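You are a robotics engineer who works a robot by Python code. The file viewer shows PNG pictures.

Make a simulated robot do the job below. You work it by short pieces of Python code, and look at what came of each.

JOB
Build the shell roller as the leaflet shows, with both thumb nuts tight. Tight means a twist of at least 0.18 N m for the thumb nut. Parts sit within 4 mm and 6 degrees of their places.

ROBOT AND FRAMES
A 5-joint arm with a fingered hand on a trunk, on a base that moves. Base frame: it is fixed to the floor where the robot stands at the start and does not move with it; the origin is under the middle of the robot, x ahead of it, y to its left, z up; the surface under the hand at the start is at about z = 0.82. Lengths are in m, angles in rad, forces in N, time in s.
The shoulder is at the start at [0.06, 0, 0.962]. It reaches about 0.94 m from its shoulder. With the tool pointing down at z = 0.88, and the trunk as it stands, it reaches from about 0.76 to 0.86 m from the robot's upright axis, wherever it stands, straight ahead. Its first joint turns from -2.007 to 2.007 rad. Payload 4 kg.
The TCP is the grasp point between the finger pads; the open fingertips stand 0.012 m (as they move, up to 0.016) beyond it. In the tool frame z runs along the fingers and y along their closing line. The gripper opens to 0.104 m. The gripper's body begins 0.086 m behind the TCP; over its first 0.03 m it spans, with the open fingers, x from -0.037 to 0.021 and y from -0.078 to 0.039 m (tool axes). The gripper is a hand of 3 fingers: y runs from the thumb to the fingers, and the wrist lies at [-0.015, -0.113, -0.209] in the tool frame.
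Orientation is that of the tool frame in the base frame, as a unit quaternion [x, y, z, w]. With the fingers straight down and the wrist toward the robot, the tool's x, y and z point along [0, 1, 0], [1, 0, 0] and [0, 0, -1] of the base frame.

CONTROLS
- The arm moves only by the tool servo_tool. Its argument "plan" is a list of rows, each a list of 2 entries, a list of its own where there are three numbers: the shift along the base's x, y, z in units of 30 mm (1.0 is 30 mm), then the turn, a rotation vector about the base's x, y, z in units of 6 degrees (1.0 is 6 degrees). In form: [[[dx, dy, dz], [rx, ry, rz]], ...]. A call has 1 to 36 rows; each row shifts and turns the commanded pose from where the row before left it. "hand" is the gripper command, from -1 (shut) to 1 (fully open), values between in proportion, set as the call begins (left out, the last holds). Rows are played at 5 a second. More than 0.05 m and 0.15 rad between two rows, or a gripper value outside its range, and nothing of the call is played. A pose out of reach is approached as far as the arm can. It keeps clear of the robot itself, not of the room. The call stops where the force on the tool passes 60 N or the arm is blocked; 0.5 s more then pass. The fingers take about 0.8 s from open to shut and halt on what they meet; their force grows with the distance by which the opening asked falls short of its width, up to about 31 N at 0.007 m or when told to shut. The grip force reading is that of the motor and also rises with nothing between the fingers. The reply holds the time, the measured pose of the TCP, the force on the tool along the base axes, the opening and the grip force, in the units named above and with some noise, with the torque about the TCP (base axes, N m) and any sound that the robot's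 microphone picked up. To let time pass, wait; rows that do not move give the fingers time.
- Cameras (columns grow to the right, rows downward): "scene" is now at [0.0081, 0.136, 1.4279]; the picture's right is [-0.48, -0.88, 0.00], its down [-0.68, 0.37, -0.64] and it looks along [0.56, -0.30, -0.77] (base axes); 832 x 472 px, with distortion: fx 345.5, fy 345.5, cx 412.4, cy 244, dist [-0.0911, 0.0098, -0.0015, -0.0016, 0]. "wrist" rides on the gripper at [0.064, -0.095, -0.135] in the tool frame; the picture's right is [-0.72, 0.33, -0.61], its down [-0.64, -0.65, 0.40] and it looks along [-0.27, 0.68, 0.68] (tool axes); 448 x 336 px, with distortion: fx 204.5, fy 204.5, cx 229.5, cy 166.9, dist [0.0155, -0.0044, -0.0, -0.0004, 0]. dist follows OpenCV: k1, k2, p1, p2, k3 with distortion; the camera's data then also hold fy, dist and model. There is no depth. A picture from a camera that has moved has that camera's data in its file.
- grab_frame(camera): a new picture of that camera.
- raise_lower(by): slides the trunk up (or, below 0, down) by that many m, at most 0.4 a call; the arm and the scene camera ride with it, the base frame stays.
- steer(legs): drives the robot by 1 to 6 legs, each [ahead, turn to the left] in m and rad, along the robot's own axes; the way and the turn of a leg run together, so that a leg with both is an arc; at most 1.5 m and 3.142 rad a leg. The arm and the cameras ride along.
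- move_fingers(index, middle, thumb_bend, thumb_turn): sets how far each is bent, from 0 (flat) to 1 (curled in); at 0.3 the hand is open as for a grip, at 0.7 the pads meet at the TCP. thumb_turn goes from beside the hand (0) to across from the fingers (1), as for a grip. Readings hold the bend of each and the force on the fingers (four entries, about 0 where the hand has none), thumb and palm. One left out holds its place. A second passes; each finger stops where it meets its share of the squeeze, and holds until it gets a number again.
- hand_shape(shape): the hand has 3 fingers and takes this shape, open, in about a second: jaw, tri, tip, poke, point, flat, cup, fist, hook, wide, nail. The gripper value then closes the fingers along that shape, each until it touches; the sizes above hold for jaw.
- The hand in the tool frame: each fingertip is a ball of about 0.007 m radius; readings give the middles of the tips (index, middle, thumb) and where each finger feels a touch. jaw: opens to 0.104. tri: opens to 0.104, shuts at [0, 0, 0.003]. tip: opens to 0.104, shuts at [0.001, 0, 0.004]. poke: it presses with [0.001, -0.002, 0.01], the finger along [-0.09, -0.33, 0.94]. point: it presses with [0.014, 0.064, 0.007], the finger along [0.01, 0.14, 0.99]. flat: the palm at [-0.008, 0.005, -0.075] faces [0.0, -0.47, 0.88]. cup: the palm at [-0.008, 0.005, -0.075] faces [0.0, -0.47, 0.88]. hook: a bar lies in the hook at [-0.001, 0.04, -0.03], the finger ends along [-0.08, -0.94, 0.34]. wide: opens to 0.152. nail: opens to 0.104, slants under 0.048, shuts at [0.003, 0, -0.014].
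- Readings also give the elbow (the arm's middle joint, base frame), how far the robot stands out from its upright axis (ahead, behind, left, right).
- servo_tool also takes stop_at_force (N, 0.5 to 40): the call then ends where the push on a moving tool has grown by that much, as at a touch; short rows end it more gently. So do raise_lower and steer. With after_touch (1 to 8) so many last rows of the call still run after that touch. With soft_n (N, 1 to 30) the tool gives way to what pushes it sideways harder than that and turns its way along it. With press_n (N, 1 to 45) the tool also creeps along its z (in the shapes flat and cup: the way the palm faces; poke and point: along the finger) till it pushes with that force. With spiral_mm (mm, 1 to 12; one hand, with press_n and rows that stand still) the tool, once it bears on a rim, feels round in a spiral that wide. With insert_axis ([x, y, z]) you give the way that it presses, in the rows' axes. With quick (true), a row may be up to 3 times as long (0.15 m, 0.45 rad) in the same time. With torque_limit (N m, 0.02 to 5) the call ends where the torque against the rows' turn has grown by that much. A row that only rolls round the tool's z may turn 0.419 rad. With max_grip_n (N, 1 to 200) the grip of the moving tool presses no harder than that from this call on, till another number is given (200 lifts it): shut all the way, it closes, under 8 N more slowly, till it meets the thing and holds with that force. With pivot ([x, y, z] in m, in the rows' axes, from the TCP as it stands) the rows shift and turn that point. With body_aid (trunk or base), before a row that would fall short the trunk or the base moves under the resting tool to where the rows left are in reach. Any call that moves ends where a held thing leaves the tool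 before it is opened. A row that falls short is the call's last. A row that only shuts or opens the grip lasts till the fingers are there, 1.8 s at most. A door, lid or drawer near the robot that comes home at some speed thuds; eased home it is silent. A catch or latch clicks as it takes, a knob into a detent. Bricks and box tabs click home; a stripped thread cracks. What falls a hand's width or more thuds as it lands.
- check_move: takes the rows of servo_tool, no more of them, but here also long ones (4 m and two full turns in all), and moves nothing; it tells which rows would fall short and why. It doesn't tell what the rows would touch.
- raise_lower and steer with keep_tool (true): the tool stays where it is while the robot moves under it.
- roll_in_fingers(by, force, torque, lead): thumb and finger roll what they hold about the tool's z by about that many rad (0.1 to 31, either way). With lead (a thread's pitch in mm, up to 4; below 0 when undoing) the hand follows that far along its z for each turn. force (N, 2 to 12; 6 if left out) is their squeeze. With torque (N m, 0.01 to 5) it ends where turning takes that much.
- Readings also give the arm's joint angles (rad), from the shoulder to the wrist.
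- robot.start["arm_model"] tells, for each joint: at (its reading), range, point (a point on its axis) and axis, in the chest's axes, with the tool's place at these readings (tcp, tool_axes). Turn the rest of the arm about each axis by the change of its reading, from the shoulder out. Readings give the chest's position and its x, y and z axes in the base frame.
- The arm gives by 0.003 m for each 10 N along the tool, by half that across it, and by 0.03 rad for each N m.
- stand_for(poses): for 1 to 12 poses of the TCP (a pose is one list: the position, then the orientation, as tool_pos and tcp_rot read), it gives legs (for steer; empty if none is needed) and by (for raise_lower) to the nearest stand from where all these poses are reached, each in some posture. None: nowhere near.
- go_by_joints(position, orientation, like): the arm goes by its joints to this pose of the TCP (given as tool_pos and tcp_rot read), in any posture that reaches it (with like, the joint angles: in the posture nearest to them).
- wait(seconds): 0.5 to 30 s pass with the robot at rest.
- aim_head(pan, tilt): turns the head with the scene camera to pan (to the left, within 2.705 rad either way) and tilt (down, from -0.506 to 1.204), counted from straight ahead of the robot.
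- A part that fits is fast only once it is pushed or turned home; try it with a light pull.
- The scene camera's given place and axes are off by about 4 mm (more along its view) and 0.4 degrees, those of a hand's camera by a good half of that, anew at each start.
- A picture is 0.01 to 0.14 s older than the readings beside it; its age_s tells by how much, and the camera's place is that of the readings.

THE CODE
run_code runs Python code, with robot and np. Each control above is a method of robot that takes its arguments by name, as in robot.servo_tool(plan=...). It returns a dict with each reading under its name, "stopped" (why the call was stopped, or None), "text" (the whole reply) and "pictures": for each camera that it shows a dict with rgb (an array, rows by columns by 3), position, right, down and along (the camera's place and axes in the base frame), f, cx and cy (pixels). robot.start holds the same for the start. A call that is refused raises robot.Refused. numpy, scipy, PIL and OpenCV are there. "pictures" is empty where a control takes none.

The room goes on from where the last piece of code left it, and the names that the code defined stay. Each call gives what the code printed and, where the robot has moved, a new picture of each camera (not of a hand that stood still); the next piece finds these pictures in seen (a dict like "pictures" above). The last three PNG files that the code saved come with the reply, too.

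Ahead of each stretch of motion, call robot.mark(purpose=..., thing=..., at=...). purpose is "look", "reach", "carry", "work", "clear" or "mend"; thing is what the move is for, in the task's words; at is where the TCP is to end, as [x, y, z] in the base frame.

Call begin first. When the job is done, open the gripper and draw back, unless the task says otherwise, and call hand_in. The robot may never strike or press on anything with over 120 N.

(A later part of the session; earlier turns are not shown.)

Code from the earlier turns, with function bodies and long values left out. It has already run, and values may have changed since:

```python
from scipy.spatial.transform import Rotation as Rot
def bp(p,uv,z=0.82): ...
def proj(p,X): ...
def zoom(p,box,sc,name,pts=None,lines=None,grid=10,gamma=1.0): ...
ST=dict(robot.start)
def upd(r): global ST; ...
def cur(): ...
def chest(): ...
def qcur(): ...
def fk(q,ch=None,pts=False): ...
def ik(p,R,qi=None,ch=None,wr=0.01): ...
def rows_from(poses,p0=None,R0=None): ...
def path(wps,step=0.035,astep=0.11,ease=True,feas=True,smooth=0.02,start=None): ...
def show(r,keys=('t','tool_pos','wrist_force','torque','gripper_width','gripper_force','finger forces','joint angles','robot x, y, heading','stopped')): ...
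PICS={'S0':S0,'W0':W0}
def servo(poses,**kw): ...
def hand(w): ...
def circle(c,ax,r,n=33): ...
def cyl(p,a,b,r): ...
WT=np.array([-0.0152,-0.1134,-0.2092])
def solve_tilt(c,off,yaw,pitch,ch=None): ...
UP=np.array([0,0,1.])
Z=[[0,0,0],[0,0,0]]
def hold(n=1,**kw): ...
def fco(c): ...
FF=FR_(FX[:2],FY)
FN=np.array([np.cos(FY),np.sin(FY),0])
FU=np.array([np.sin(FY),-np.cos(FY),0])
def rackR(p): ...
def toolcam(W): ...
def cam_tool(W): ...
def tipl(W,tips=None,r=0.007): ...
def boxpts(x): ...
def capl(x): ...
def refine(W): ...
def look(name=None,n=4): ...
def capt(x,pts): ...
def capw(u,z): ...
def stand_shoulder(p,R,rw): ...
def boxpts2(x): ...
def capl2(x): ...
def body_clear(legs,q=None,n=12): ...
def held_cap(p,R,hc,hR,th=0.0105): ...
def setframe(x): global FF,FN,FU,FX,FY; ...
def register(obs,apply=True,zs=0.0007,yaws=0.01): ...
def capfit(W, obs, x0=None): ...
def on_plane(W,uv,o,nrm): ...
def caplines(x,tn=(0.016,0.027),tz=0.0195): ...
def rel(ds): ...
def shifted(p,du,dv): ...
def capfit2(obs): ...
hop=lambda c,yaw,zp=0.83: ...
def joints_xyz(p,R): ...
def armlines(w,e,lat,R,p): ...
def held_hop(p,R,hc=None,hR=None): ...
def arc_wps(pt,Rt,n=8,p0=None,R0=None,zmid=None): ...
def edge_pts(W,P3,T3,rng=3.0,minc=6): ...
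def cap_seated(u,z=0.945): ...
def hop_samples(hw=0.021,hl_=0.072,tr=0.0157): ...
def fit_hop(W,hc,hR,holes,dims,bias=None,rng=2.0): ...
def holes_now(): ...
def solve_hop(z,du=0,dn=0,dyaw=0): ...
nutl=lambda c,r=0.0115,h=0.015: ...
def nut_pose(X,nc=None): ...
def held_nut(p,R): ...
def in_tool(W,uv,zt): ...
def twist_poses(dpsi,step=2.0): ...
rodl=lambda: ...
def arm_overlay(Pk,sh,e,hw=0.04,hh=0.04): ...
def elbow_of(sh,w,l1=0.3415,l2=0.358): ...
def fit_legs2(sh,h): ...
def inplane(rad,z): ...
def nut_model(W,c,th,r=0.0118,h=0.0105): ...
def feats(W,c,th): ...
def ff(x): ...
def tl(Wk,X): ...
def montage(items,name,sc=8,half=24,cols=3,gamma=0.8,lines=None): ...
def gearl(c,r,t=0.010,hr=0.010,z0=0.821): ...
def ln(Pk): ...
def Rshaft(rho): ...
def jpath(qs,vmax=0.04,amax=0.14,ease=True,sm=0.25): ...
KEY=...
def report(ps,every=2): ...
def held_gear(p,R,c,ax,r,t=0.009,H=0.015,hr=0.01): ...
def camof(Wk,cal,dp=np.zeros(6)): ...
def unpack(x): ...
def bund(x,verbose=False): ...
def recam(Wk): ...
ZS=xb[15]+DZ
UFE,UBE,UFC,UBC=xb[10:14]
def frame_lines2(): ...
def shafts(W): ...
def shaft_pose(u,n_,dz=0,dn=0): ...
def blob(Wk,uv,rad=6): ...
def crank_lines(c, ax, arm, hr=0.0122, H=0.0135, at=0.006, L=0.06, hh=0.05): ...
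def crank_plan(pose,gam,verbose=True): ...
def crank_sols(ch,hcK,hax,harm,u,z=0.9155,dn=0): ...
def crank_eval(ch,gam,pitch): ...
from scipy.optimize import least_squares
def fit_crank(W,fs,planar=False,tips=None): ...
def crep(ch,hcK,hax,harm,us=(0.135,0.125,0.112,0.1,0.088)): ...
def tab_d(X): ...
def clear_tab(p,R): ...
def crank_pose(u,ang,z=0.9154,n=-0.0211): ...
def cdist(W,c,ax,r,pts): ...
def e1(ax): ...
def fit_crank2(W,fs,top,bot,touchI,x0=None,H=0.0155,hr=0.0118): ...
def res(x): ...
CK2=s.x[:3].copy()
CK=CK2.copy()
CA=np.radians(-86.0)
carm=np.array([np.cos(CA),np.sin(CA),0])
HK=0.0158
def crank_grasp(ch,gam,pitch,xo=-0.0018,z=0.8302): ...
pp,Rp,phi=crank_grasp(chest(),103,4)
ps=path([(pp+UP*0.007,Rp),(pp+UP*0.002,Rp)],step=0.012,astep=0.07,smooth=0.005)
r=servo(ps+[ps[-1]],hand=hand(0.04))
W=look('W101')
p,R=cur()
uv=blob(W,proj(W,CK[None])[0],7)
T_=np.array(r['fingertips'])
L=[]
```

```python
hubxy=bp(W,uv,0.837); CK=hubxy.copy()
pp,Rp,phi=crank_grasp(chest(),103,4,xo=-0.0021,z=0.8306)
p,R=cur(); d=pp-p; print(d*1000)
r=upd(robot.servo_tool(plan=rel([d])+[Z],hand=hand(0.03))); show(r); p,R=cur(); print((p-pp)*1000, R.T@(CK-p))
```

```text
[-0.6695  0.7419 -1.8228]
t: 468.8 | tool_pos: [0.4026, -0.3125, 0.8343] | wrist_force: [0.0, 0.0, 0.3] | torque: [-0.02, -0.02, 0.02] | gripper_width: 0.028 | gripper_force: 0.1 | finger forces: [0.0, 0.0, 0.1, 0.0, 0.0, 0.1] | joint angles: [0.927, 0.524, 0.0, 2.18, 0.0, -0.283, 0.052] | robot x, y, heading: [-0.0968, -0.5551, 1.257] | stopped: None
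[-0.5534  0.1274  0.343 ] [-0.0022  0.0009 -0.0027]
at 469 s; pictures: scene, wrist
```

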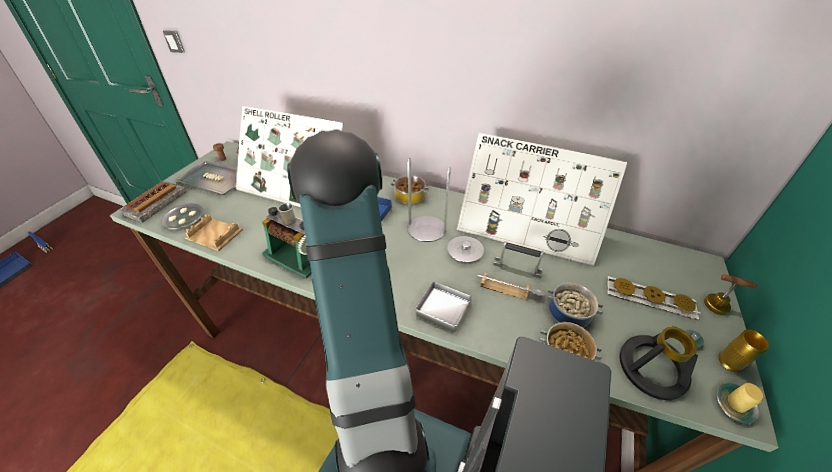

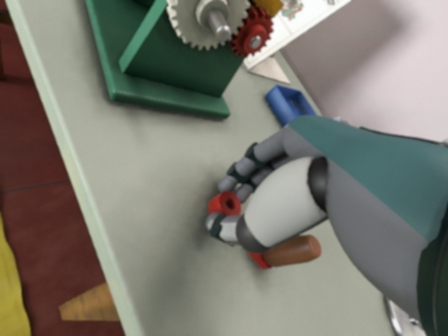

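```python
r=hold(3,hand=hand(0.017))
print({k:r[k] for k in r if 'tip' in k or 'touch' in k})
W=look('W102'); p,R=cur(); uv=blob(W,proj(W,CK[None])[0],7); print(uv,bp(W,uv,0.837),CK, R.T@(bp(W,uv,0.837)-p))
zoom(W,(160,160,330,300),6,'a.png',gamma=0.7,lines=crank_lines(CK,-UP,carm,0.0117,HK))
```

```text
t: 469.9 | tool_pos: [0.4026, -0.3126, 0.8342] | wrist_force: [-0.3, -0.4, 0.3] | torque: [0.0, -0.04, 0.01] | gripper_width: 0.0185 | gripper_force: 8.3 | finger forces: [4.7, 3.2, 0.1, 0.1, 7.9, 0.0] | joint angles: [0.927, 0.524, 0.0, 2.18, 0.0, -0.283, 0.052] | robot x, y, heading: [-0.0968, -0.5551, 1.257] | stopped: None
{'fingertips': [[0.0053, 0.0155, 0.0048], [-0.0108, 0.0168, 0.0045], [0.0, -0.0154, 0.0033]], 'touch': [[0.0036, 0.011, 0.0031], [-0.0087, 0.0123, 0.0045], [-0.001, -0.0107, 0.0035]]}
[229.5377 205.1287] [ 0.4045 -0.3153  0.837 ] [ 0.404  -0.3145  0.837 ] [-0.0024  0.001  -0.0028]
at 470 s; pictures: scene, wrist, a.png
```

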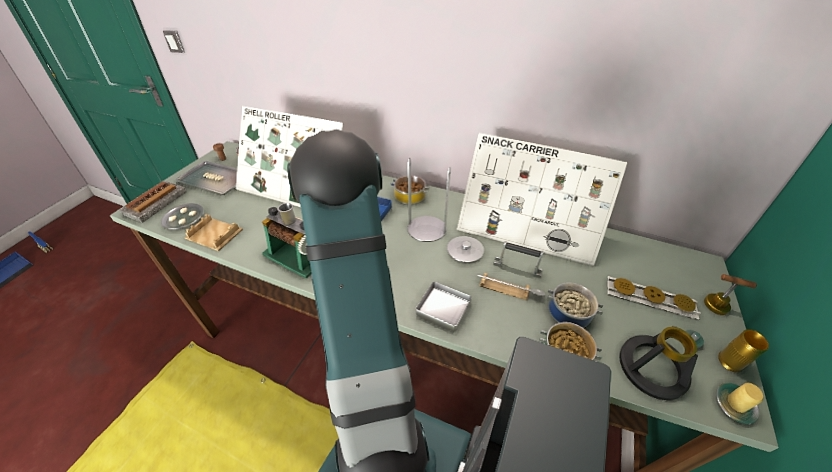

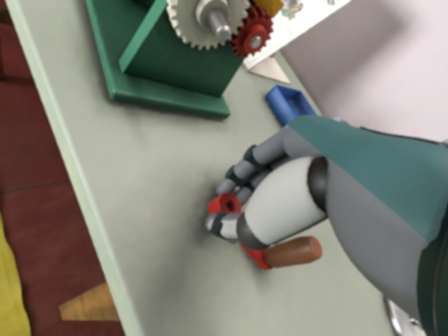

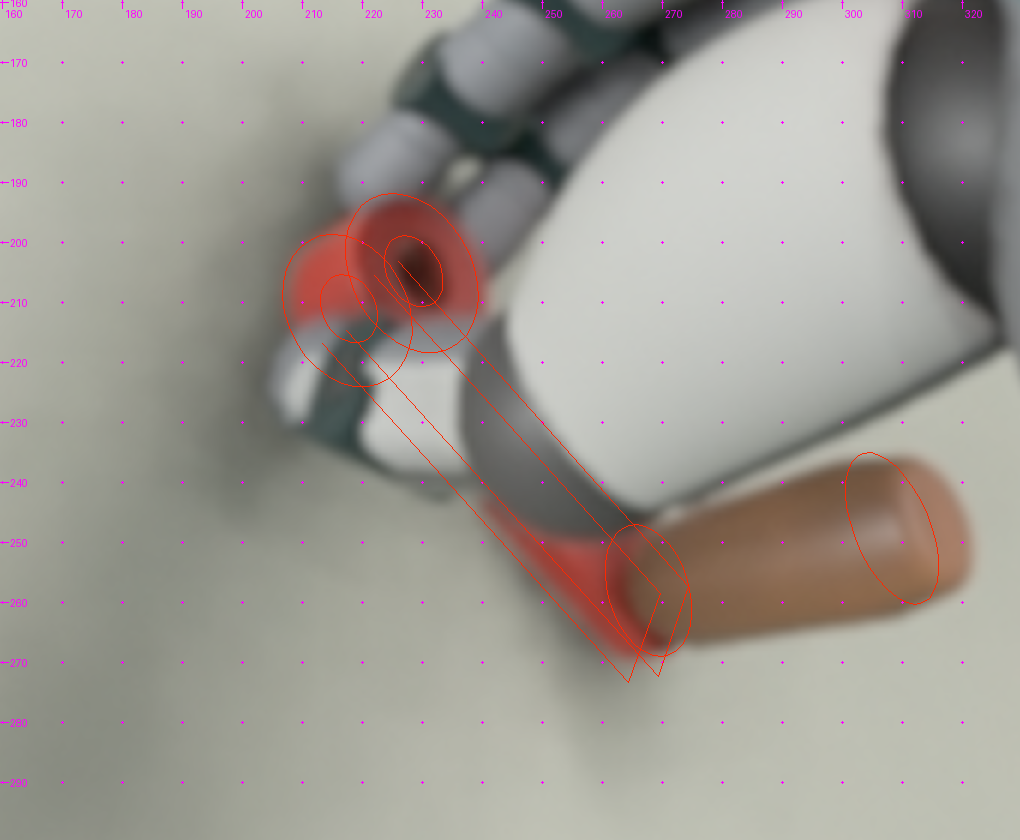

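```python
r=hold(2,hand=hand(0.0137))
print({k:r[k] for k in r if 'tip' in k or 'touch' in k})
W=look('W103',n=6); p,R=cur(); uv=blob(W,(229.5,205),6.5); print(uv,bp(W,uv,0.837), R.T@(bp(W,uv,0.837)-p))
zoom(W,(195,180,330,280),8,'a.png',gamma=0.7)
```

```text
t: 470.8 | tool_pos: [0.4027, -0.3125, 0.8343] | wrist_force: [-1.0, -0.5, -1.1] | torque: [0.03, 0.02, -0.01] | gripper_width: 0.0165 | gripper_force: 11.2 | finger forces: [6.8, 5.4, 0.0, 0.0, 11.1, 0.0] | joint angles: [0.927, 0.524, 0.0, 2.18, 0.0, -0.281, 0.052] | robot x, y, heading: [-0.0968, -0.5551, 1.257] | stopped: None
{'fingertips': [[0.0059, 0.0143, 0.0045], [-0.0116, 0.0175, 0.0037], [0.0, -0.0154, 0.0033]], 'touch': [[0.0027, 0.0104, 0.0028], [-0.0099, 0.0124, 0.0046], [-0.0023, -0.0113, 0.0026]]}
[230.2306 205.8857] [ 0.4047 -0.3161  0.837 ] [-0.0033  0.0008 -0.0027]
at 471 s; pictures: scene, wrist, a.png
```

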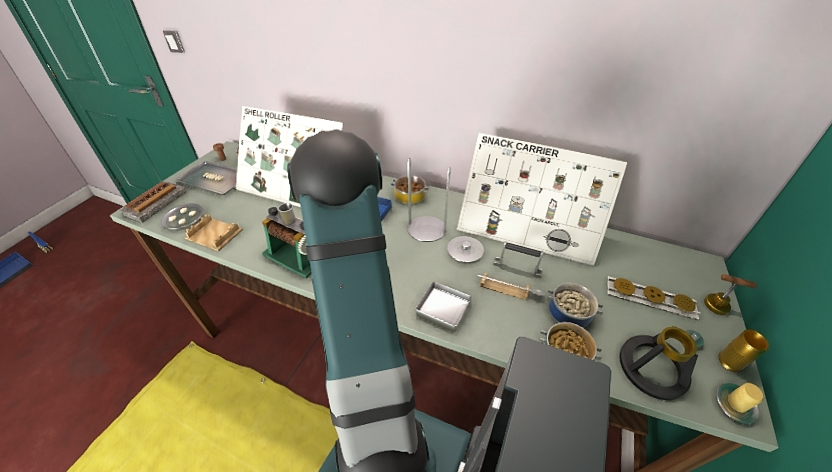

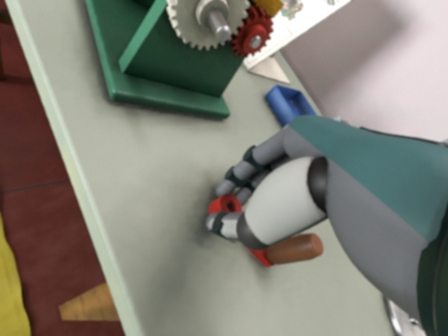

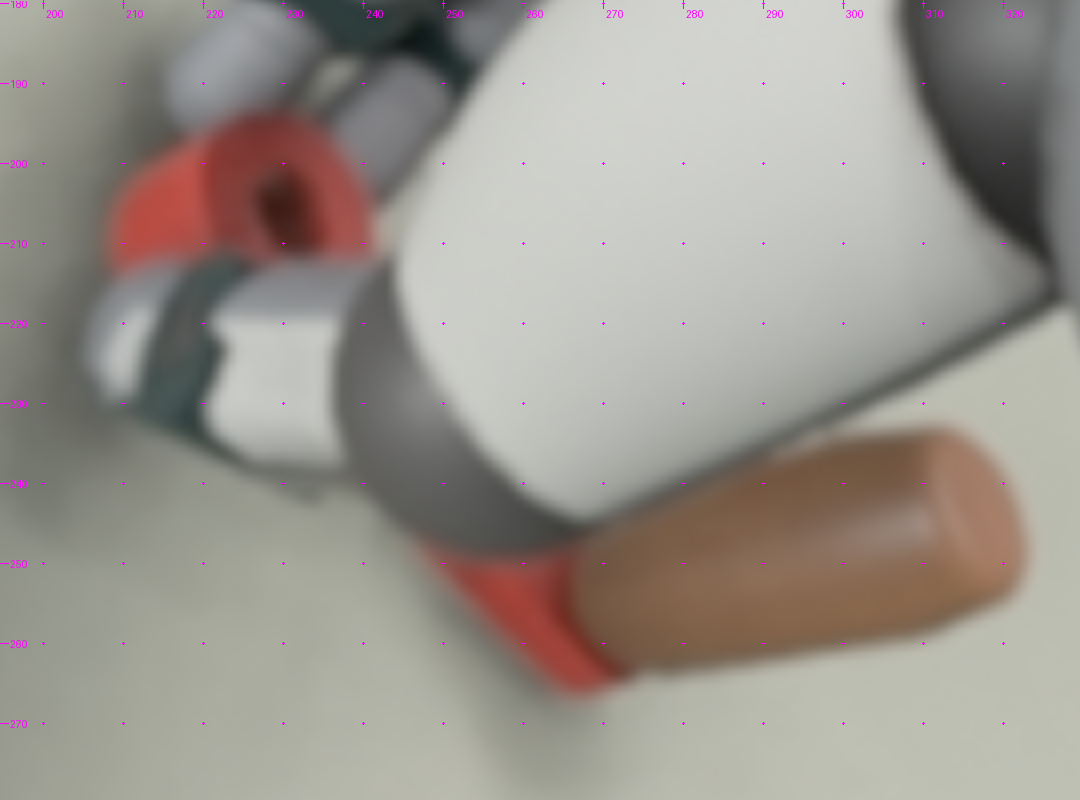

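```python
print({k:r[k] for k in r if k not in('text','pictures')})
pG,RG=cur(); CKg=bp(W,uv,0.837)
robot.mark(purpose='carry',thing='crank',at=FF(0.1,-0.0211,0.9154).tolist())
r=upd(robot.servo_tool(plan=rel([UP*0.005,UP*0.01,UP*0.005]))); show(r); print({k:r[k] for k in r if 'tip' in k or 'touch' in k})
W=look('W104',n=6); uv2=blob(W,(229.5,205),6.5); print(uv,uv2)
zoom(W,(195,180,330,280),8,'a.png',gamma=0.7)
```

```text
{'stopped': None, 't': 470.8, 'tool_pos': [0.4031777045883782, -0.31306705012511205, 0.8343254607360551], 'tcp_rot': [0.5952387750345107, 0.80254940128539, 0.0393103741516787, 0.007742975909294361], 'wrist_force': [-1.0, -0.5, -1.1], 'mean force': [0.13, -0.19, 0.1], 'torque': [0.03, 0.02, -0.01], 'gripper_width': 0.0165, 'gripper_force': 11.2, 'shape': 'jaw', 'bend': [0.65, 0.63, 0.64, 1.0], 'finger forces': [6.8, 5.4, 0.0, 0.0, 11.1, 0.0], 'fingertips': [[0.0059, 0.0143, 0.0045], [-0.0116, 0.0175, 0.0037], [0.0, -0.0154, 0.0033]], 'touch': [[0.0027, 0.0104, 0.0028], [-0.0099, 0.0124, 0.0046], [-0.0023, -0.0113, 0.0026]], 'joint angles': [0.927, 0.524, 0.0, 2.18, 0.0, -0.281, 0.052], 'elbow': [0.1138, -0.4315, 1.3373], "joints allow a turn about the tool's z of": [0.0, 0.0], 'trunk travel left (down, up)': [-0.575, 0.415], 'robot x, y, heading': [-0.0968, -0.5551, 1.257], 'stands out': [0.419, 0.286, 0.326, 0.458], 'chest position': [-0.0964, -0.5555, 1.0645], 'chest axes': [[0.3034, 0.9529, 0.0], [-0.9529, 0.3034, 0.0], [0.0001, 0.0, 1.0]], 'head pan, tilt': [-1.152, 0.75], 'refined': True}
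t: 471.9 | tool_pos: [0.4039, -0.3127, 0.8552] | wrist_force: [-0.5, 0.7, -1.1] | torque: [0.03, 0.04, 0.02] | gripper_width: 0.0168 | gripper_force: 9.4 | finger forces: [4.6, 3.5, 0.0, 0.0, 7.0, 0.1] | joint angles: [0.929, 0.471, 0.0, 2.182, 0.0, -0.232, 0.052] | robot x, y, heading: [-0.0968, -0.5551, 1.257] | stopped: None
{'fingertips': [[0.0059, 0.0143, 0.0045], [-0.0117, 0.0165, 0.0049], [0.0, -0.0154, 0.0033]], 'touch': [[0.0034, 0.0105, 0.0034], [-0.0091, 0.0123, 0.0038], [-0.0013, -0.0114, 0.003]]}
[230.2306 205.8857] [230.5302 206.844 ]
at 472 s; pictures: scene, wrist, a.png
```

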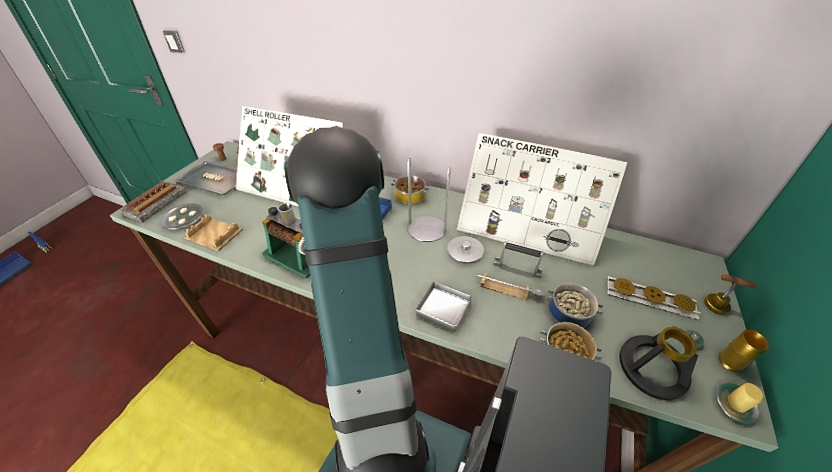

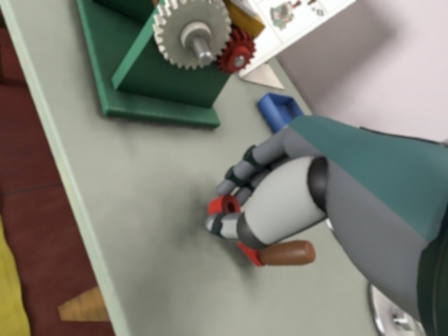

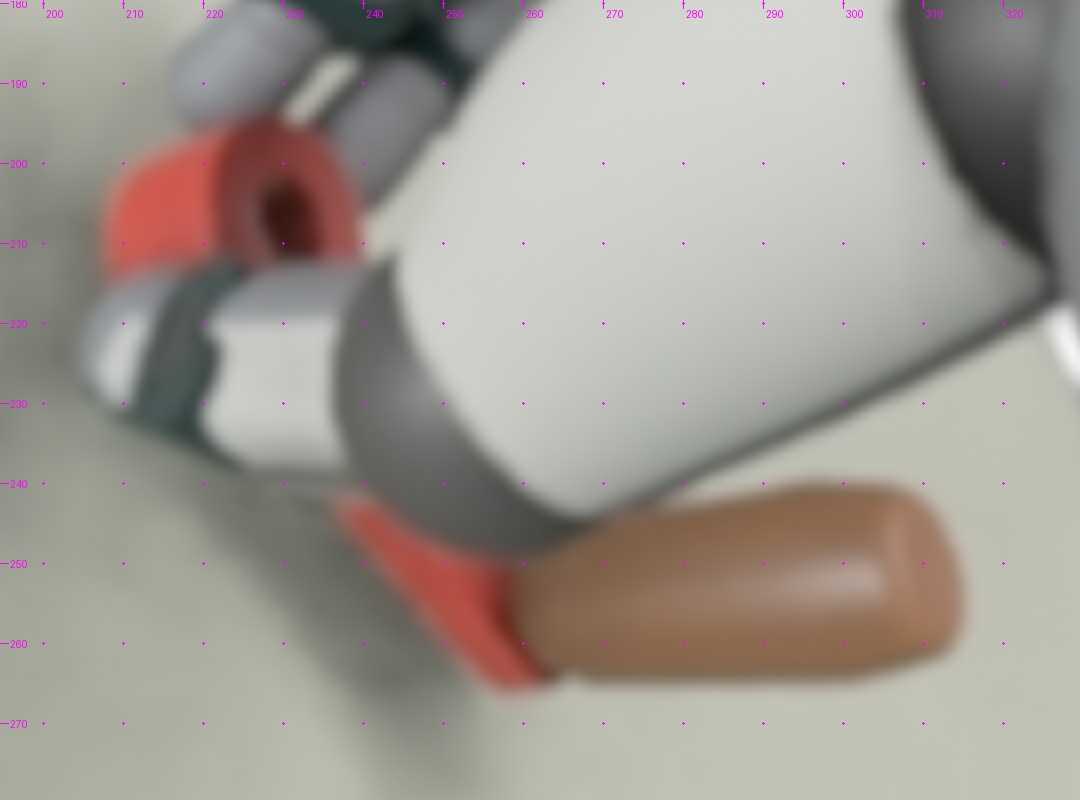

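```python
B=PICS['W103']; pB,RB=B['tool']
f103=[(230.23,205.9),(267.3,266.8),(316.7,243.7)]
KF=np.array([bp(B,f103[0],0.837),bp(B,f103[1],0.8225),bp(B,f103[2],0.8765)]); K0=KF[0].copy(); KFl=KF-K0
print(KFl,np.hypot(KFl[:,0],KFl[:,1]),np.degrees(np.arctan2(KFl[:,1],KFl[:,0])))
a=np.arctan2(KFl[2,1],KFl[2,0]); carm=np.array([np.cos(a),np.sin(a),0])
HC0=RB.T@(K0-pB); HR0=RB.T.copy(); print(HC0,HR0@-UP,HR0@carm)
MID0=HC0+HR0@(-UP)*0.0062
def fit_crank3(W,fs,top=(),bot=()):
    p,R=W['tool']
    def pose(x): return p+R@x[:3],R@Rot.from_rotvec(x[3:]).as_matrix()@HR0
    def res(x):
        c,M=pose(x); ax=M@(-UP); e=[((proj(W,c+KFl@M.T)-np.array(fs))/np.array([[0.3],[0.6],[0.5]])).ravel()]
        if len(top): e.append(cdist(W,c,ax,0.0117,top)/0.5)
        if len(bot): e.append(cdist(W,c+ax*HK,ax,0.0117,bot)/0.5)
        e.append((R.T@(c+ax*0.0062-p)-MID0)/np.array([0.001,0.0004,0.001]))
        return np.concatenate(e)
    s=least_squares(res,np.r_[HC0,0,0,0],x_scale=[.001]*3+[.02]*3); c,M=pose(s.x); print('res',np.round(s.fun,1))
    print('x',np.round(s.x[:3]*1000,1),np.round(np.degrees(s.x[3:]),1),'sd',np.round(np.sqrt(np.diag(np.linalg.inv(s.jac.T@s.jac)))*np.r_[[1000]*3,[57.3]*3],1))
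    return s.x,c,M
x,c,M=fit_crank3(W,[(230.5,206.8),(259,266),(310,251.3)])
p,R=W['tool']; hax=R.T@M@(-UP); harm=R.T@M@carm; hcK=x[:3]+hax*HK
print(hax,harm,hcK, (c+M@KFl[1])[2])
for u in (0.125,0.105,0.088):
    print(u,[(round(s[0],1),round((s[1]+s[2]@WT)[2],3),round(s[3],1)) for s in crank_sols(chest(),hcK,hax,harm,u)])
```

```text
[[ 0.      0.      0.    ]
 [ 0.0023 -0.0659 -0.0145]
 [ 0.0075 -0.0598  0.0395]] [0.     0.0659 0.0603] [  0.     -87.9743 -82.8559]
[-0.0033  0.0008 -0.0027] [-0.0344 -0.0723  0.9968] [-0.9848 -0.1673 -0.0461]
res [-0.2  0.1 -0.9 -0.2  1.   0.   0.   0.2  0.6]
x [-4.1  0.6 -2.1] [-2.4  8.1 -0.4] sd [0.4 0.3 0.5 0.9 0.7 0.5]
[ 0.1067 -0.0307  0.9938] [-0.9821 -0.1591  0.1006] [-0.0024  0.0001  0.0136] 0.8325494955193637
0.125 [(np.float64(2.3), np.float64(0.912), np.float64(5.6))]
0.105 [(np.float64(2.3), np.float64(0.912), np.float64(3.1))]
0.088 [(np.float64(2.3), np.float64(0.912), np.float64(1.1))]
at 472 s; pictures: none, as the robot has not moved
```

```python
xm=x.copy(); xm[3:]*=0.6
Mh=Rot.from_rotvec(xm[3:]).as_matrix()@HR0; hax=Mh@-UP; harm=Mh@carm; hcK=x[:3]+hax*HK
print([(round(s[0],1),round(s[3],1)) for u in (0.13,0.11,0.088) for s in crank_sols(chest(),hcK,hax,harm,u)])
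pK,RK=crank_pose(0.13,5); qK=crank_pose.q; print(qK,crank_pose.mis,clear_tab(pK,RK))
q_s=qcur(); p,R=cur(); h0=p+R@hcK; h1=pK+RK@hcK
N=19; w=np.ones(N); w[0]=w[-1]=0.5; w[1]=w[-2]=0.85; S_=np.cumsum(w)/w.sum()
ps=[]
for s in S_:
    q=q_s+(qK-q_s)*s; R_=fk(q)[1]; h=h0+(h1-h0)*s
    for it in range(3):
        low=min(0,(R_@harm*0.068)[2],(R_@(harm*0.06-hax*0.055))[2]-0.009)
        h[2]=h0[2]+(h1[2]-h0[2])*np.sin(s*np.pi/2)**0.9+0.018*np.sin(s*np.pi)
        q=ik(h-R_@hcK,R_,q)[0]; R_=fk(q)[1]
    ps.append((h-R_@hcK,R_))
for p_,R_ in ps[::2]:
    hub=p_+R_@hcK; end=hub+R_@harm*0.068; han=hub+R_@harm*0.06-R_@hax*0.055
    print(np.round(fco(hub)*1000),np.round(fco(end)*1000),np.round(fco(han)*1000),np.round(fco(p_+R_@np.array(KEY['cam']))*1000),clear_tab(p_,R_))
rows=rows_from(ps); print(max(np.linalg.norm(r_[1]) for r_ in rows)*np.radians(6))
```

```text
[(np.float64(7.3), np.float64(5.0)), (np.float64(7.3), np.float64(2.5)), (np.float64(5.1), np.float64(0.0)), (np.float64(9.1), np.float64(-0.0))]
[ 0.8611  0.8407  2.3381 -1.6169  1.483 ] [-0.0533  0.0241  2.8472] (np.float64(0.062), [np.float64(0.129), np.float64(0.108), np.float64(0.092), np.float64(0.085)])
[196.   5. 847.] [254.  39. 839.] [253.  37. 894.] [ 223. -124.  996.] (np.float64(0.115), [np.float64(0.236), np.float64(0.206), np.float64(0.177), np.float64(0.147)])
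[189.   2. 866.] [248.  30. 850.] [255.  28. 905.] [ 223. -129. 1012.] (np.float64(0.123), [np.float64(0.242), np.float64(0.213), np.float64(0.186), np.float64(0.159)])
[181.  -1. 884.] [240.  21. 858.] [255.  19. 912.] [ 225. -134. 1026.] (np.float64(0.127), [np.float64(0.244), np.float64(0.216), np.float64(0.191), np.float64(0.167)])
[173.  -4. 899.] [229.  12. 864.] [252.  10. 914.] [ 229. -138. 1036.] (np.float64(0.127), [np.float64(0.24), np.float64(0.214), np.float64(0.191), np.float64(0.17)])
[166.  -7. 911.] [215.   4. 866.] [247.   1. 912.] [ 234. -141. 1041.] (np.float64(0.124), [np.float64(0.231), np.float64(0.206), np.float64(0.185), np.float64(0.167)])
[158. -10. 919.] [199.  -3. 865.] [238.  -7. 905.] [ 241. -144. 1040.] (np.float64(0.117), [np.float64(0.216), np.float64(0.193), np.float64(0.173), np.float64(0.158)])
[150. -13. 923.] [182. -10. 862.] [227. -14. 895.] [ 249. -145. 1034.] (np.float64(0.106), [np.float64(0.196), np.float64(0.175), np.float64(0.157), np.float64(0.144)])
[143. -16. 923.] [163. -16. 858.] [213. -20. 881.] [ 258. -146. 1020.] (np.float64(0.093), [np.float64(0.172), np.float64(0.152), np.float64(0.135), np.float64(0.125)])
[135. -19. 919.] [143. -23. 852.] [197. -26. 866.] [ 266. -144. 1001.] (np.float64(0.076), [np.float64(0.146), np.float64(0.126), np.float64(0.11), np.float64(0.102)])
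[130. -21. 915.] [130. -27. 848.] [185. -29. 856.] [ 271. -143.  985.] (np.float64(0.062), [np.float64(0.129), np.float64(0.108), np.float64(0.092), np.float64(0.085)])
0.09457631296331002
at 472 s; pictures: none, as the robot has not moved
```

```python
N=15; w=np.ones(N); w[0]=w[-1]=0.5; w[1]=w[-2]=0.85; S_=np.cumsum(w)/w.sum()
ps=[]
for s in S_:
    q=q_s+(qK-q_s)*s; R_=fk(q)[1]; h=h0+(h1-h0)*s
    for it in range(3):
        h[2]=h0[2]+(h1[2]-h0[2])*np.sin(s*np.pi/2)**0.9+0.018*np.sin(s*np.pi)
        q=ik(h-R_@hcK,R_,q)[0]; R_=fk(q)[1]
    ps.append((h-R_@hcK,R_))
r=servo(ps,hand=hand(0.0105)); print({k:r[k] for k in r if 'tip' in k or 'touch' in k})
W=look('W105',n=6); p,R=cur()
zoom(W,(180,170,330,280),7,'a.png',gamma=0.7)
zoom(W,(180,170,330,280),7,'b.png',gamma=0.7,lines=crank_lines(p+R@(hcK-hax*HK),R@hax,R@harm,0.0117,HK,hh=0.055)+shafts(W))
```

```text
t: 475.4 | tool_pos: [0.4012, -0.2556, 0.9193] | wrist_force: [0.6, -0.1, -0.7] | torque: [0.01, -0.01, 0.0] | gripper_width: 0.0154 | gripper_force: 15.6 | finger forces: [7.3, 8.9, 0.1, 0.0, 13.3, 0.1] | joint angles: [0.86, 0.846, 0.0, 2.337, 0.0, -1.62, 1.477] | robot x, y, heading: [-0.0968, -0.5551, 1.257] | stopped: None
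  err [-0.761  -0.929  -0.0349] [-0.3252 -0.029   0.0072]
{'fingertips': [[0.0061, 0.0126, 0.0029], [-0.0107, 0.0168, 0.004], [-0.0004, -0.0141, 0.0024]], 'touch': [[0.0027, 0.009, 0.0023], [-0.0104, 0.0123, 0.0044], [-0.0027, -0.0103, 0.0031]]}
at 475 s; pictures: scene, wrist, a.png, b.png
```

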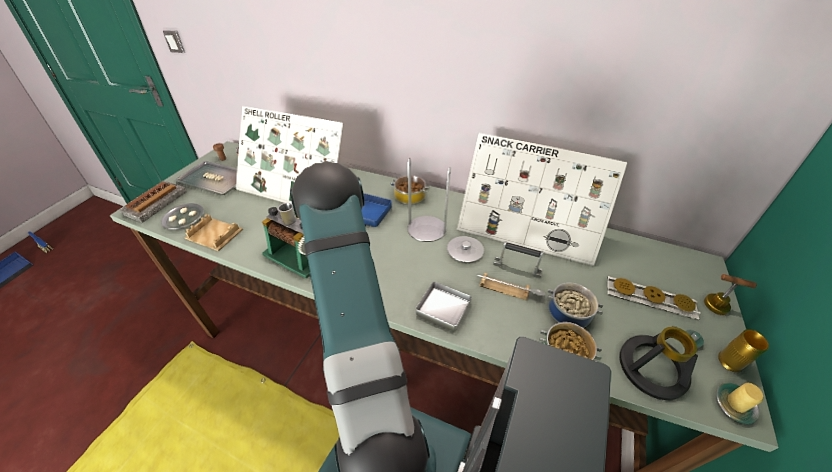

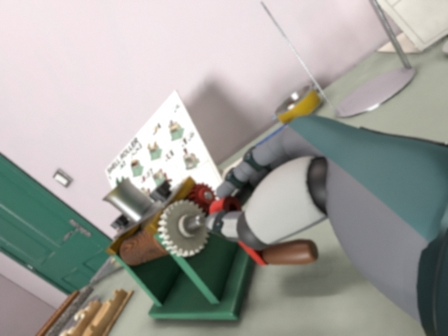

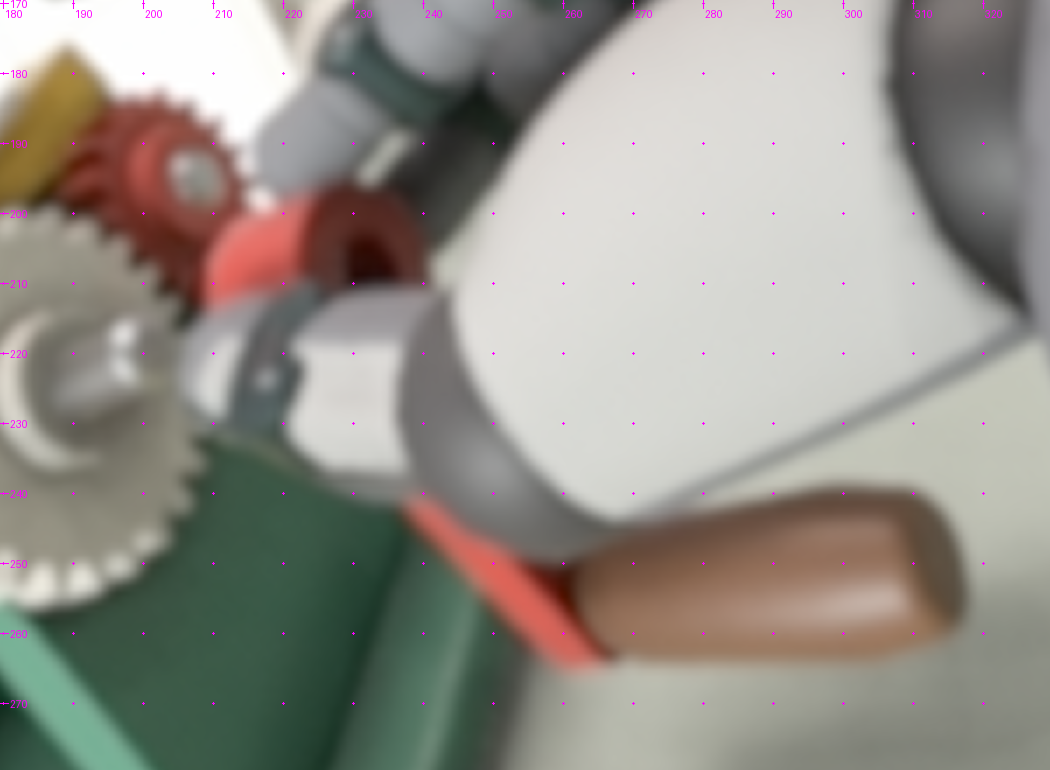

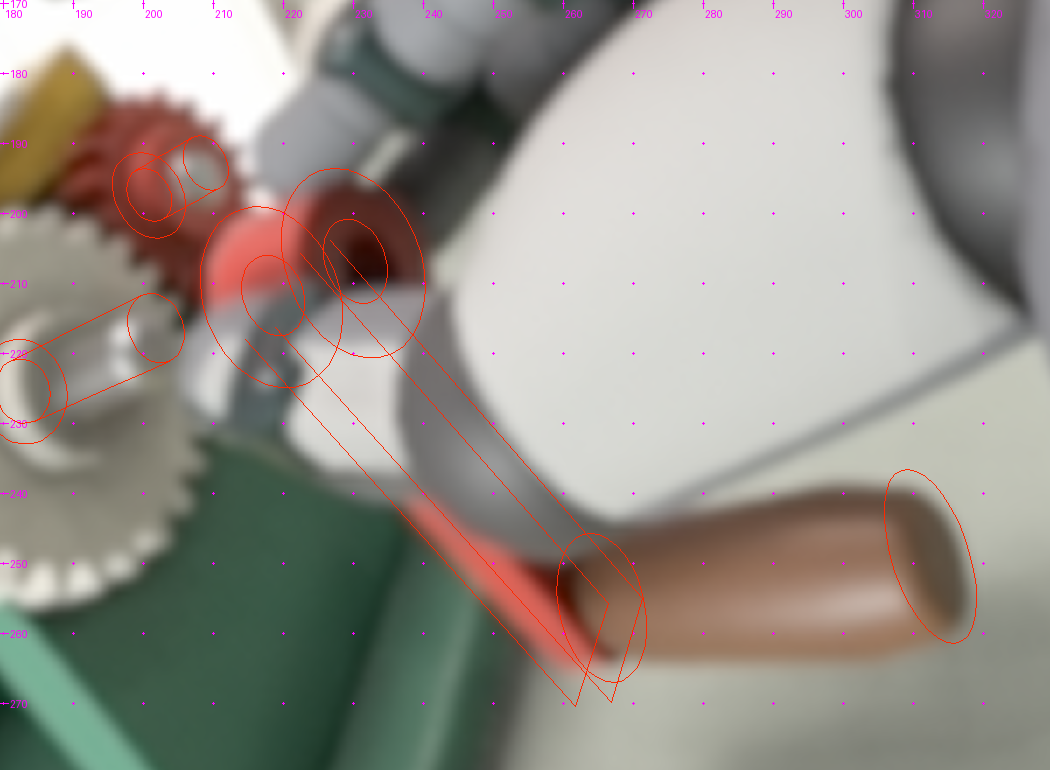

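```python
def tcirc(T):
    T=np.array(T); s=least_squares(lambda x:np.linalg.norm(T[:,:2]-x,axis=1)-0.0119,[0,0]); return s.x,s.fun
print(tcirc(ST['touch']))
tp=np.array(ST['fingertips']); s=least_squares(lambda x:np.linalg.norm(tp[:,:2]-x[:2],axis=1)-x[2],[0,0,0.017]); print(s.x)
MID0=np.array([-0.0056,0.0007,0.0035])
x,c,M=fit_crank3(W,[(231.5,207.7),(261.5,265.5),(312.5,250)],top=[(222.5,204),(229,195.5),(239.5,205)],bot=[(209,211),(212,203)])
p,R=W['tool']; hax=R.T@M@(-UP); harm=R.T@M@carm; hcK=x[:3]+hax*HK
print(hax,harm,hcK,fco(p+R@hcK),np.degrees(np.cross(R@hax,-FU)),ZS)
for u in (0.112,0.1,0.088):
    print(u,[(round(s[0],1),round((s[1]+s[2]@WT)[2],3),round(s[3],1)) for s in crank_sols(chest(),hcK,hax,harm,u)])
L=cyl(W,FF(0.0877,-0.0211,0.9154),FF(UFE,-0.0211,0.9154),0.0048)+[circle(FF(UBE,0.0221,0.9154),FU,0.0048),circle(FF(0.0877,-0.0211,0.9154),FU,0.011)]
zoom(W,(170,180,250,245),13,'a.png',gamma=0.8,lines=L+crank_lines(c,R@hax,R@harm,0.0117,HK,hh=0.055))
zoom(W,(170,180,250,245),13,'b.png',gamma=1.0)
```

```text
(array([-0.0062,  0.0011]), array([0., 0., 0.]))
[-0.0056  0.0013  0.0163]
res [ 1.1  1.4 -0.6  0.4 -0.  -0.4 -1.9 -1.4 -1.1  0.8 -0.9  0.1 -0.3  1. ]
x [-6.1  0.9 -1.7] [-1.5  7.4 -1.7] sd [0.3 0.3 0.5 0.8 0.6 0.5]
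[ 0.0924 -0.0465  0.9946] [-0.9869 -0.1369  0.0853] [-0.0046  0.0001  0.0141] [ 0.1304 -0.0216  0.9133] [-2.0217  0.9151  2.6827] 0.917363366621469
0.112 [(np.float64(2.0), np.float64(0.913), np.float64(2.5))]
0.1 [(np.float64(2.0), np.float64(0.913), np.float64(1.1))]
0.088 [(np.float64(-4.5), np.float64(0.899), np.float64(0.0)), (np.float64(8.3), np.float64(0.926), np.float64(-0.0))]
at 475 s; pictures: a.png, b.png
```

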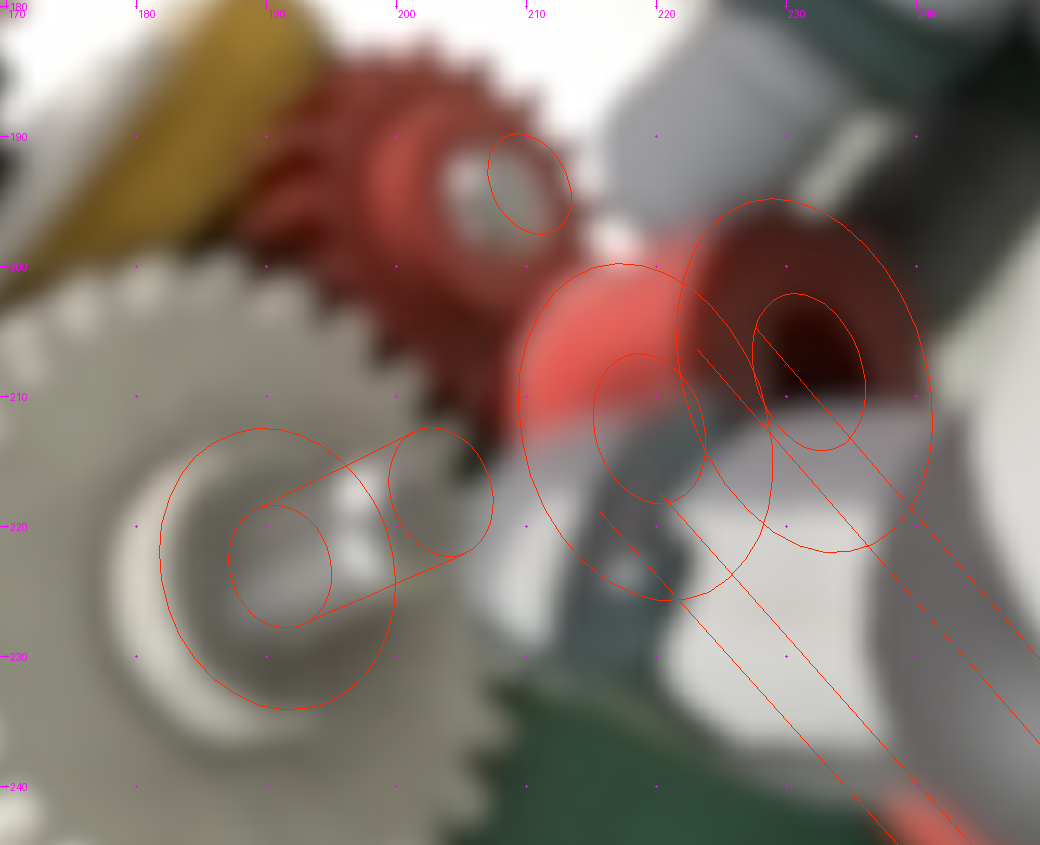

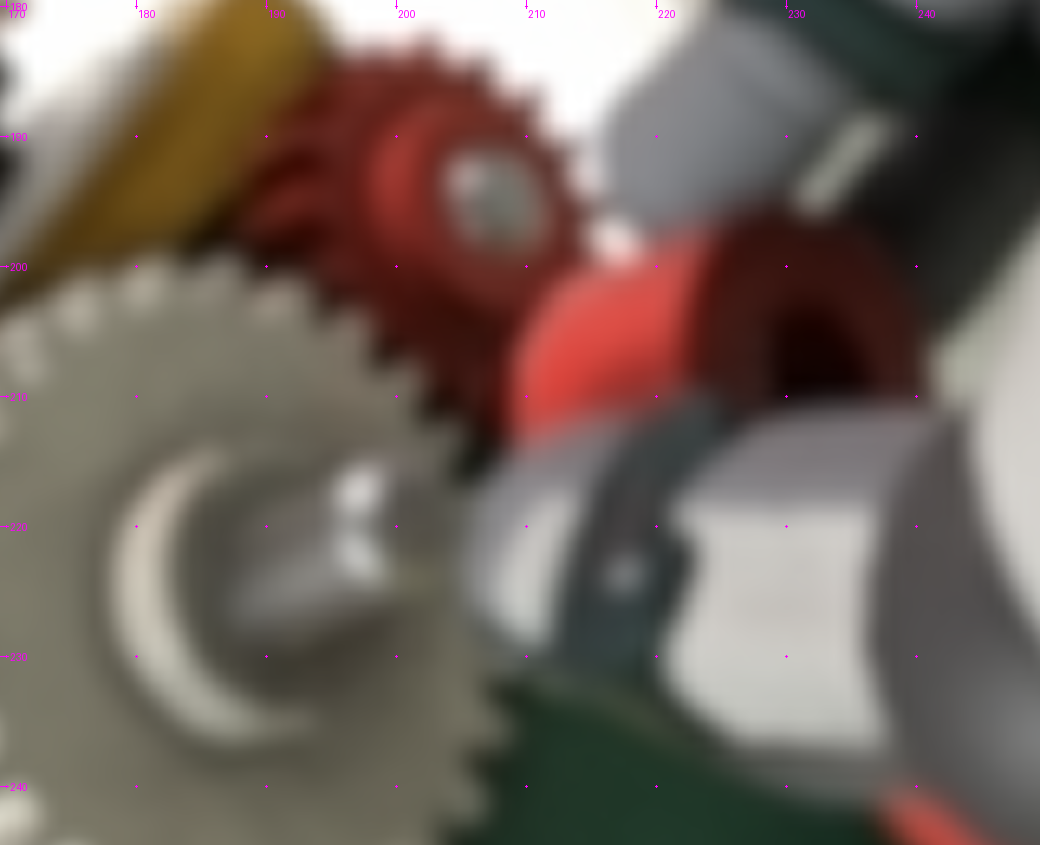

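```python
def res(x): return np.r_[proj(W,FF(0.0877,x[0],x[1])[None])[0]-(189.7,224.2),proj(W,FF(UFE-0.002,x[0],x[1])[None])[0]-(201.5,219.3),proj(W,FF(UBE-0.002,x[0]+0.0432,x[1])[None])[0]-(207.8,194.8)]
s=least_squares(res,[-0.0211,0.9154],x_scale=[.001,.001]); print(s.x,np.round(s.fun,1))
nS,zS=(s.x*0.6+np.array([-0.0211,0.9154])*0.4)
ps=[crank_pose(u,1,zS,nS) for u in (0.122,0.115,0.1115,0.1115)]; print(crank_pose.mis)
r=servo(ps); p,R=cur(); print(fco(p+R@hcK),nS,zS); print({k:r[k] for k in r if 'tip' in k or 'touch' in k}); print(tcirc(ST['touch']))
W=look('W106',n=6)
L=cyl(W,FF(0.0877,nS,zS),FF(UFE-0.002,nS,zS),0.0048)+[circle(FF(UBE-0.002,nS+0.0432,zS),FU,0.0048),circle(FF(0.0877,nS,zS),FU,0.011)]
zoom(W,(180,170,330,280),7,'a.png',gamma=0.7,lines=L+crank_lines(p+R@(hcK-hax*HK),R@hax,R@harm,0.0117,HK,hh=0.055))
```

```text
[-0.0231  0.916 ] [ 0.1  0.  -0.5 -0.2  0.4  0.3]
[-0.0163  0.0074  1.3269]
t: 476.4 | tool_pos: [0.4087, -0.2376, 0.9216] | wrist_force: [1.3, 0.4, -0.4] | torque: [-0.02, -0.01, 0.02] | gripper_width: 0.0158 | gripper_force: 16.3 | finger forces: [6.5, 9.1, 0.0, 0.1, 13.9, 0.0] | joint angles: [0.838, 0.834, 0.0, 2.299, 0.0, -1.569, 1.429] | robot x, y, heading: [-0.0968, -0.5551, 1.257] | stopped: None
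  err [ 0.5256 -0.2715  0.0961] [ 0.4082 -0.0711  0.0233]
[ 0.1115 -0.0217  0.9159] -0.022290390171876014 0.9157541954750656
{'fingertips': [[0.0061, 0.0126, 0.0029], [-0.0123, 0.0155, 0.0038], [-0.0004, -0.0141, 0.0024]], 'touch': [[0.0039, 0.0099, 0.0027], [-0.0108, 0.0127, 0.0043], [-0.0019, -0.0103, 0.0035]]}
(array([-0.005 ,  0.0018]), array([0.0001, 0.0005, 0.0005]))
at 476 s; pictures: scene, wrist, a.png
```

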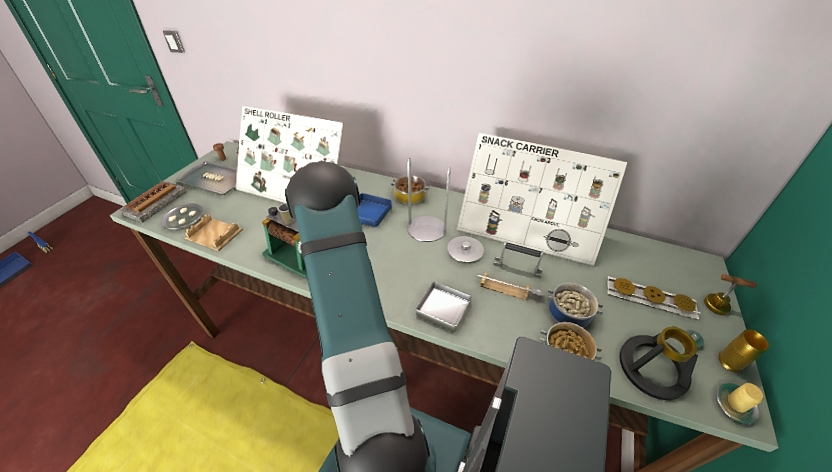

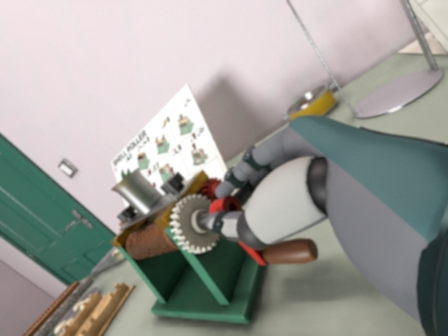

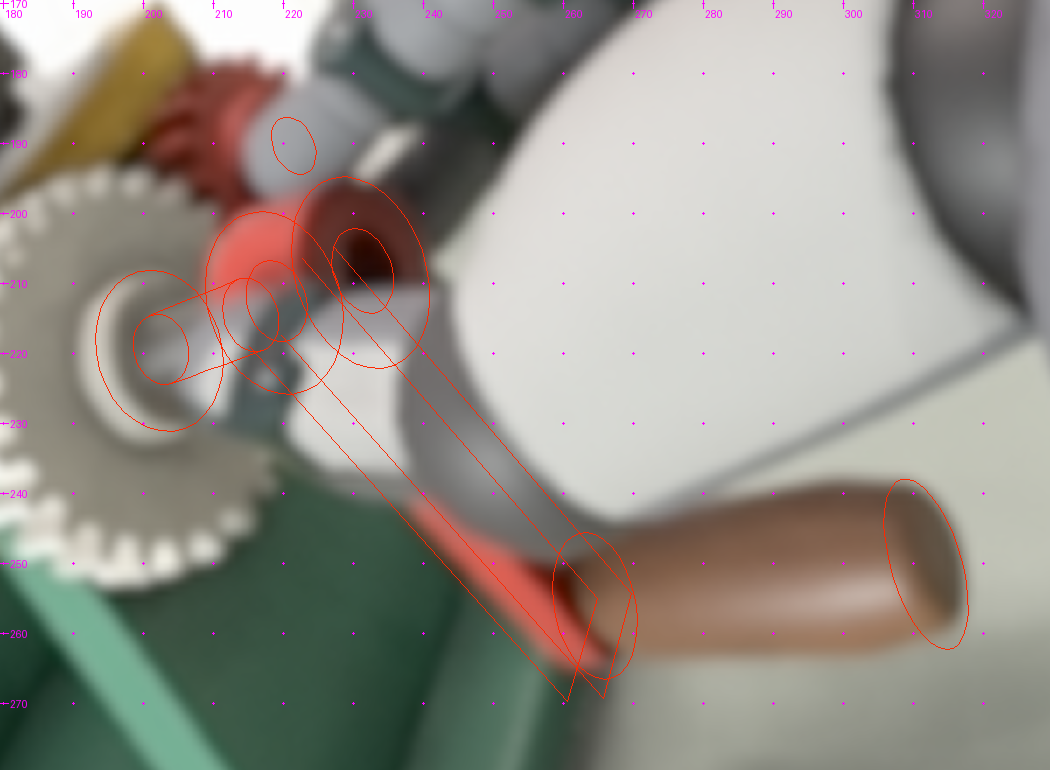

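```python
robot.mark(purpose='carry',thing='crank',at=crank_pose(0.0875,1,zS,nS)[0].tolist())
ps=[crank_pose(u,1,zS,nS-0.0003) for u in np.arange(0.109,0.0845,-0.003)]
r=servo(ps,stop_at_force=3); p,R=cur(); print(fco(p+R@hcK)); print({k:r[k] for k in r if 'tip' in k or 'touch' in k})
F=np.array(r['wrist_force']); print(F@FU,F@FN,F[2])
W=look('W107',n=6)
zoom(W,(180,170,330,280),7,'a.png',gamma=0.7,lines=L+crank_lines(p+R@(hcK-hax*HK),R@hax,R@harm,0.0117,HK,hh=0.055))
```

```text
t: 478.0 | tool_pos: [0.4113, -0.2291, 0.9228] | wrist_force: [1.4, -2.2, -1.6] | torque: [-0.01, 0.02, -0.03] | gripper_width: 0.0147 | gripper_force: 21.3 | finger forces: [8.7, 12.0, 0.0, 0.0, 17.3, 0.1] | joint angles: [0.826, 0.827, 0.0, 2.286, 0.0, -1.545, 1.421] | robot x, y, heading: [-0.0968, -0.5551, 1.257] | stopped: stopped in row 5: the force on the tool changed by as much as was asked; the commanded pose now lies on the row's line, as far along as the tool got
  err [ -7.8811 -15.8276   1.2914] [-0.1405  0.1272 -1.0478]
[ 0.1027 -0.023   0.917 ]
{'fingertips': [[0.0075, 0.0122, 0.0042], [-0.0121, 0.0165, 0.0044], [-0.0004, -0.0141, 0.0024]], 'touch': [[0.0043, 0.0084, 0.0034], [-0.0098, 0.0135, 0.0029], [-0.0018, -0.0098, 0.0028]]}
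1.4269579753728525 2.182611036469808 -1.6
at 478 s; pictures: scene, wrist, a.png
```

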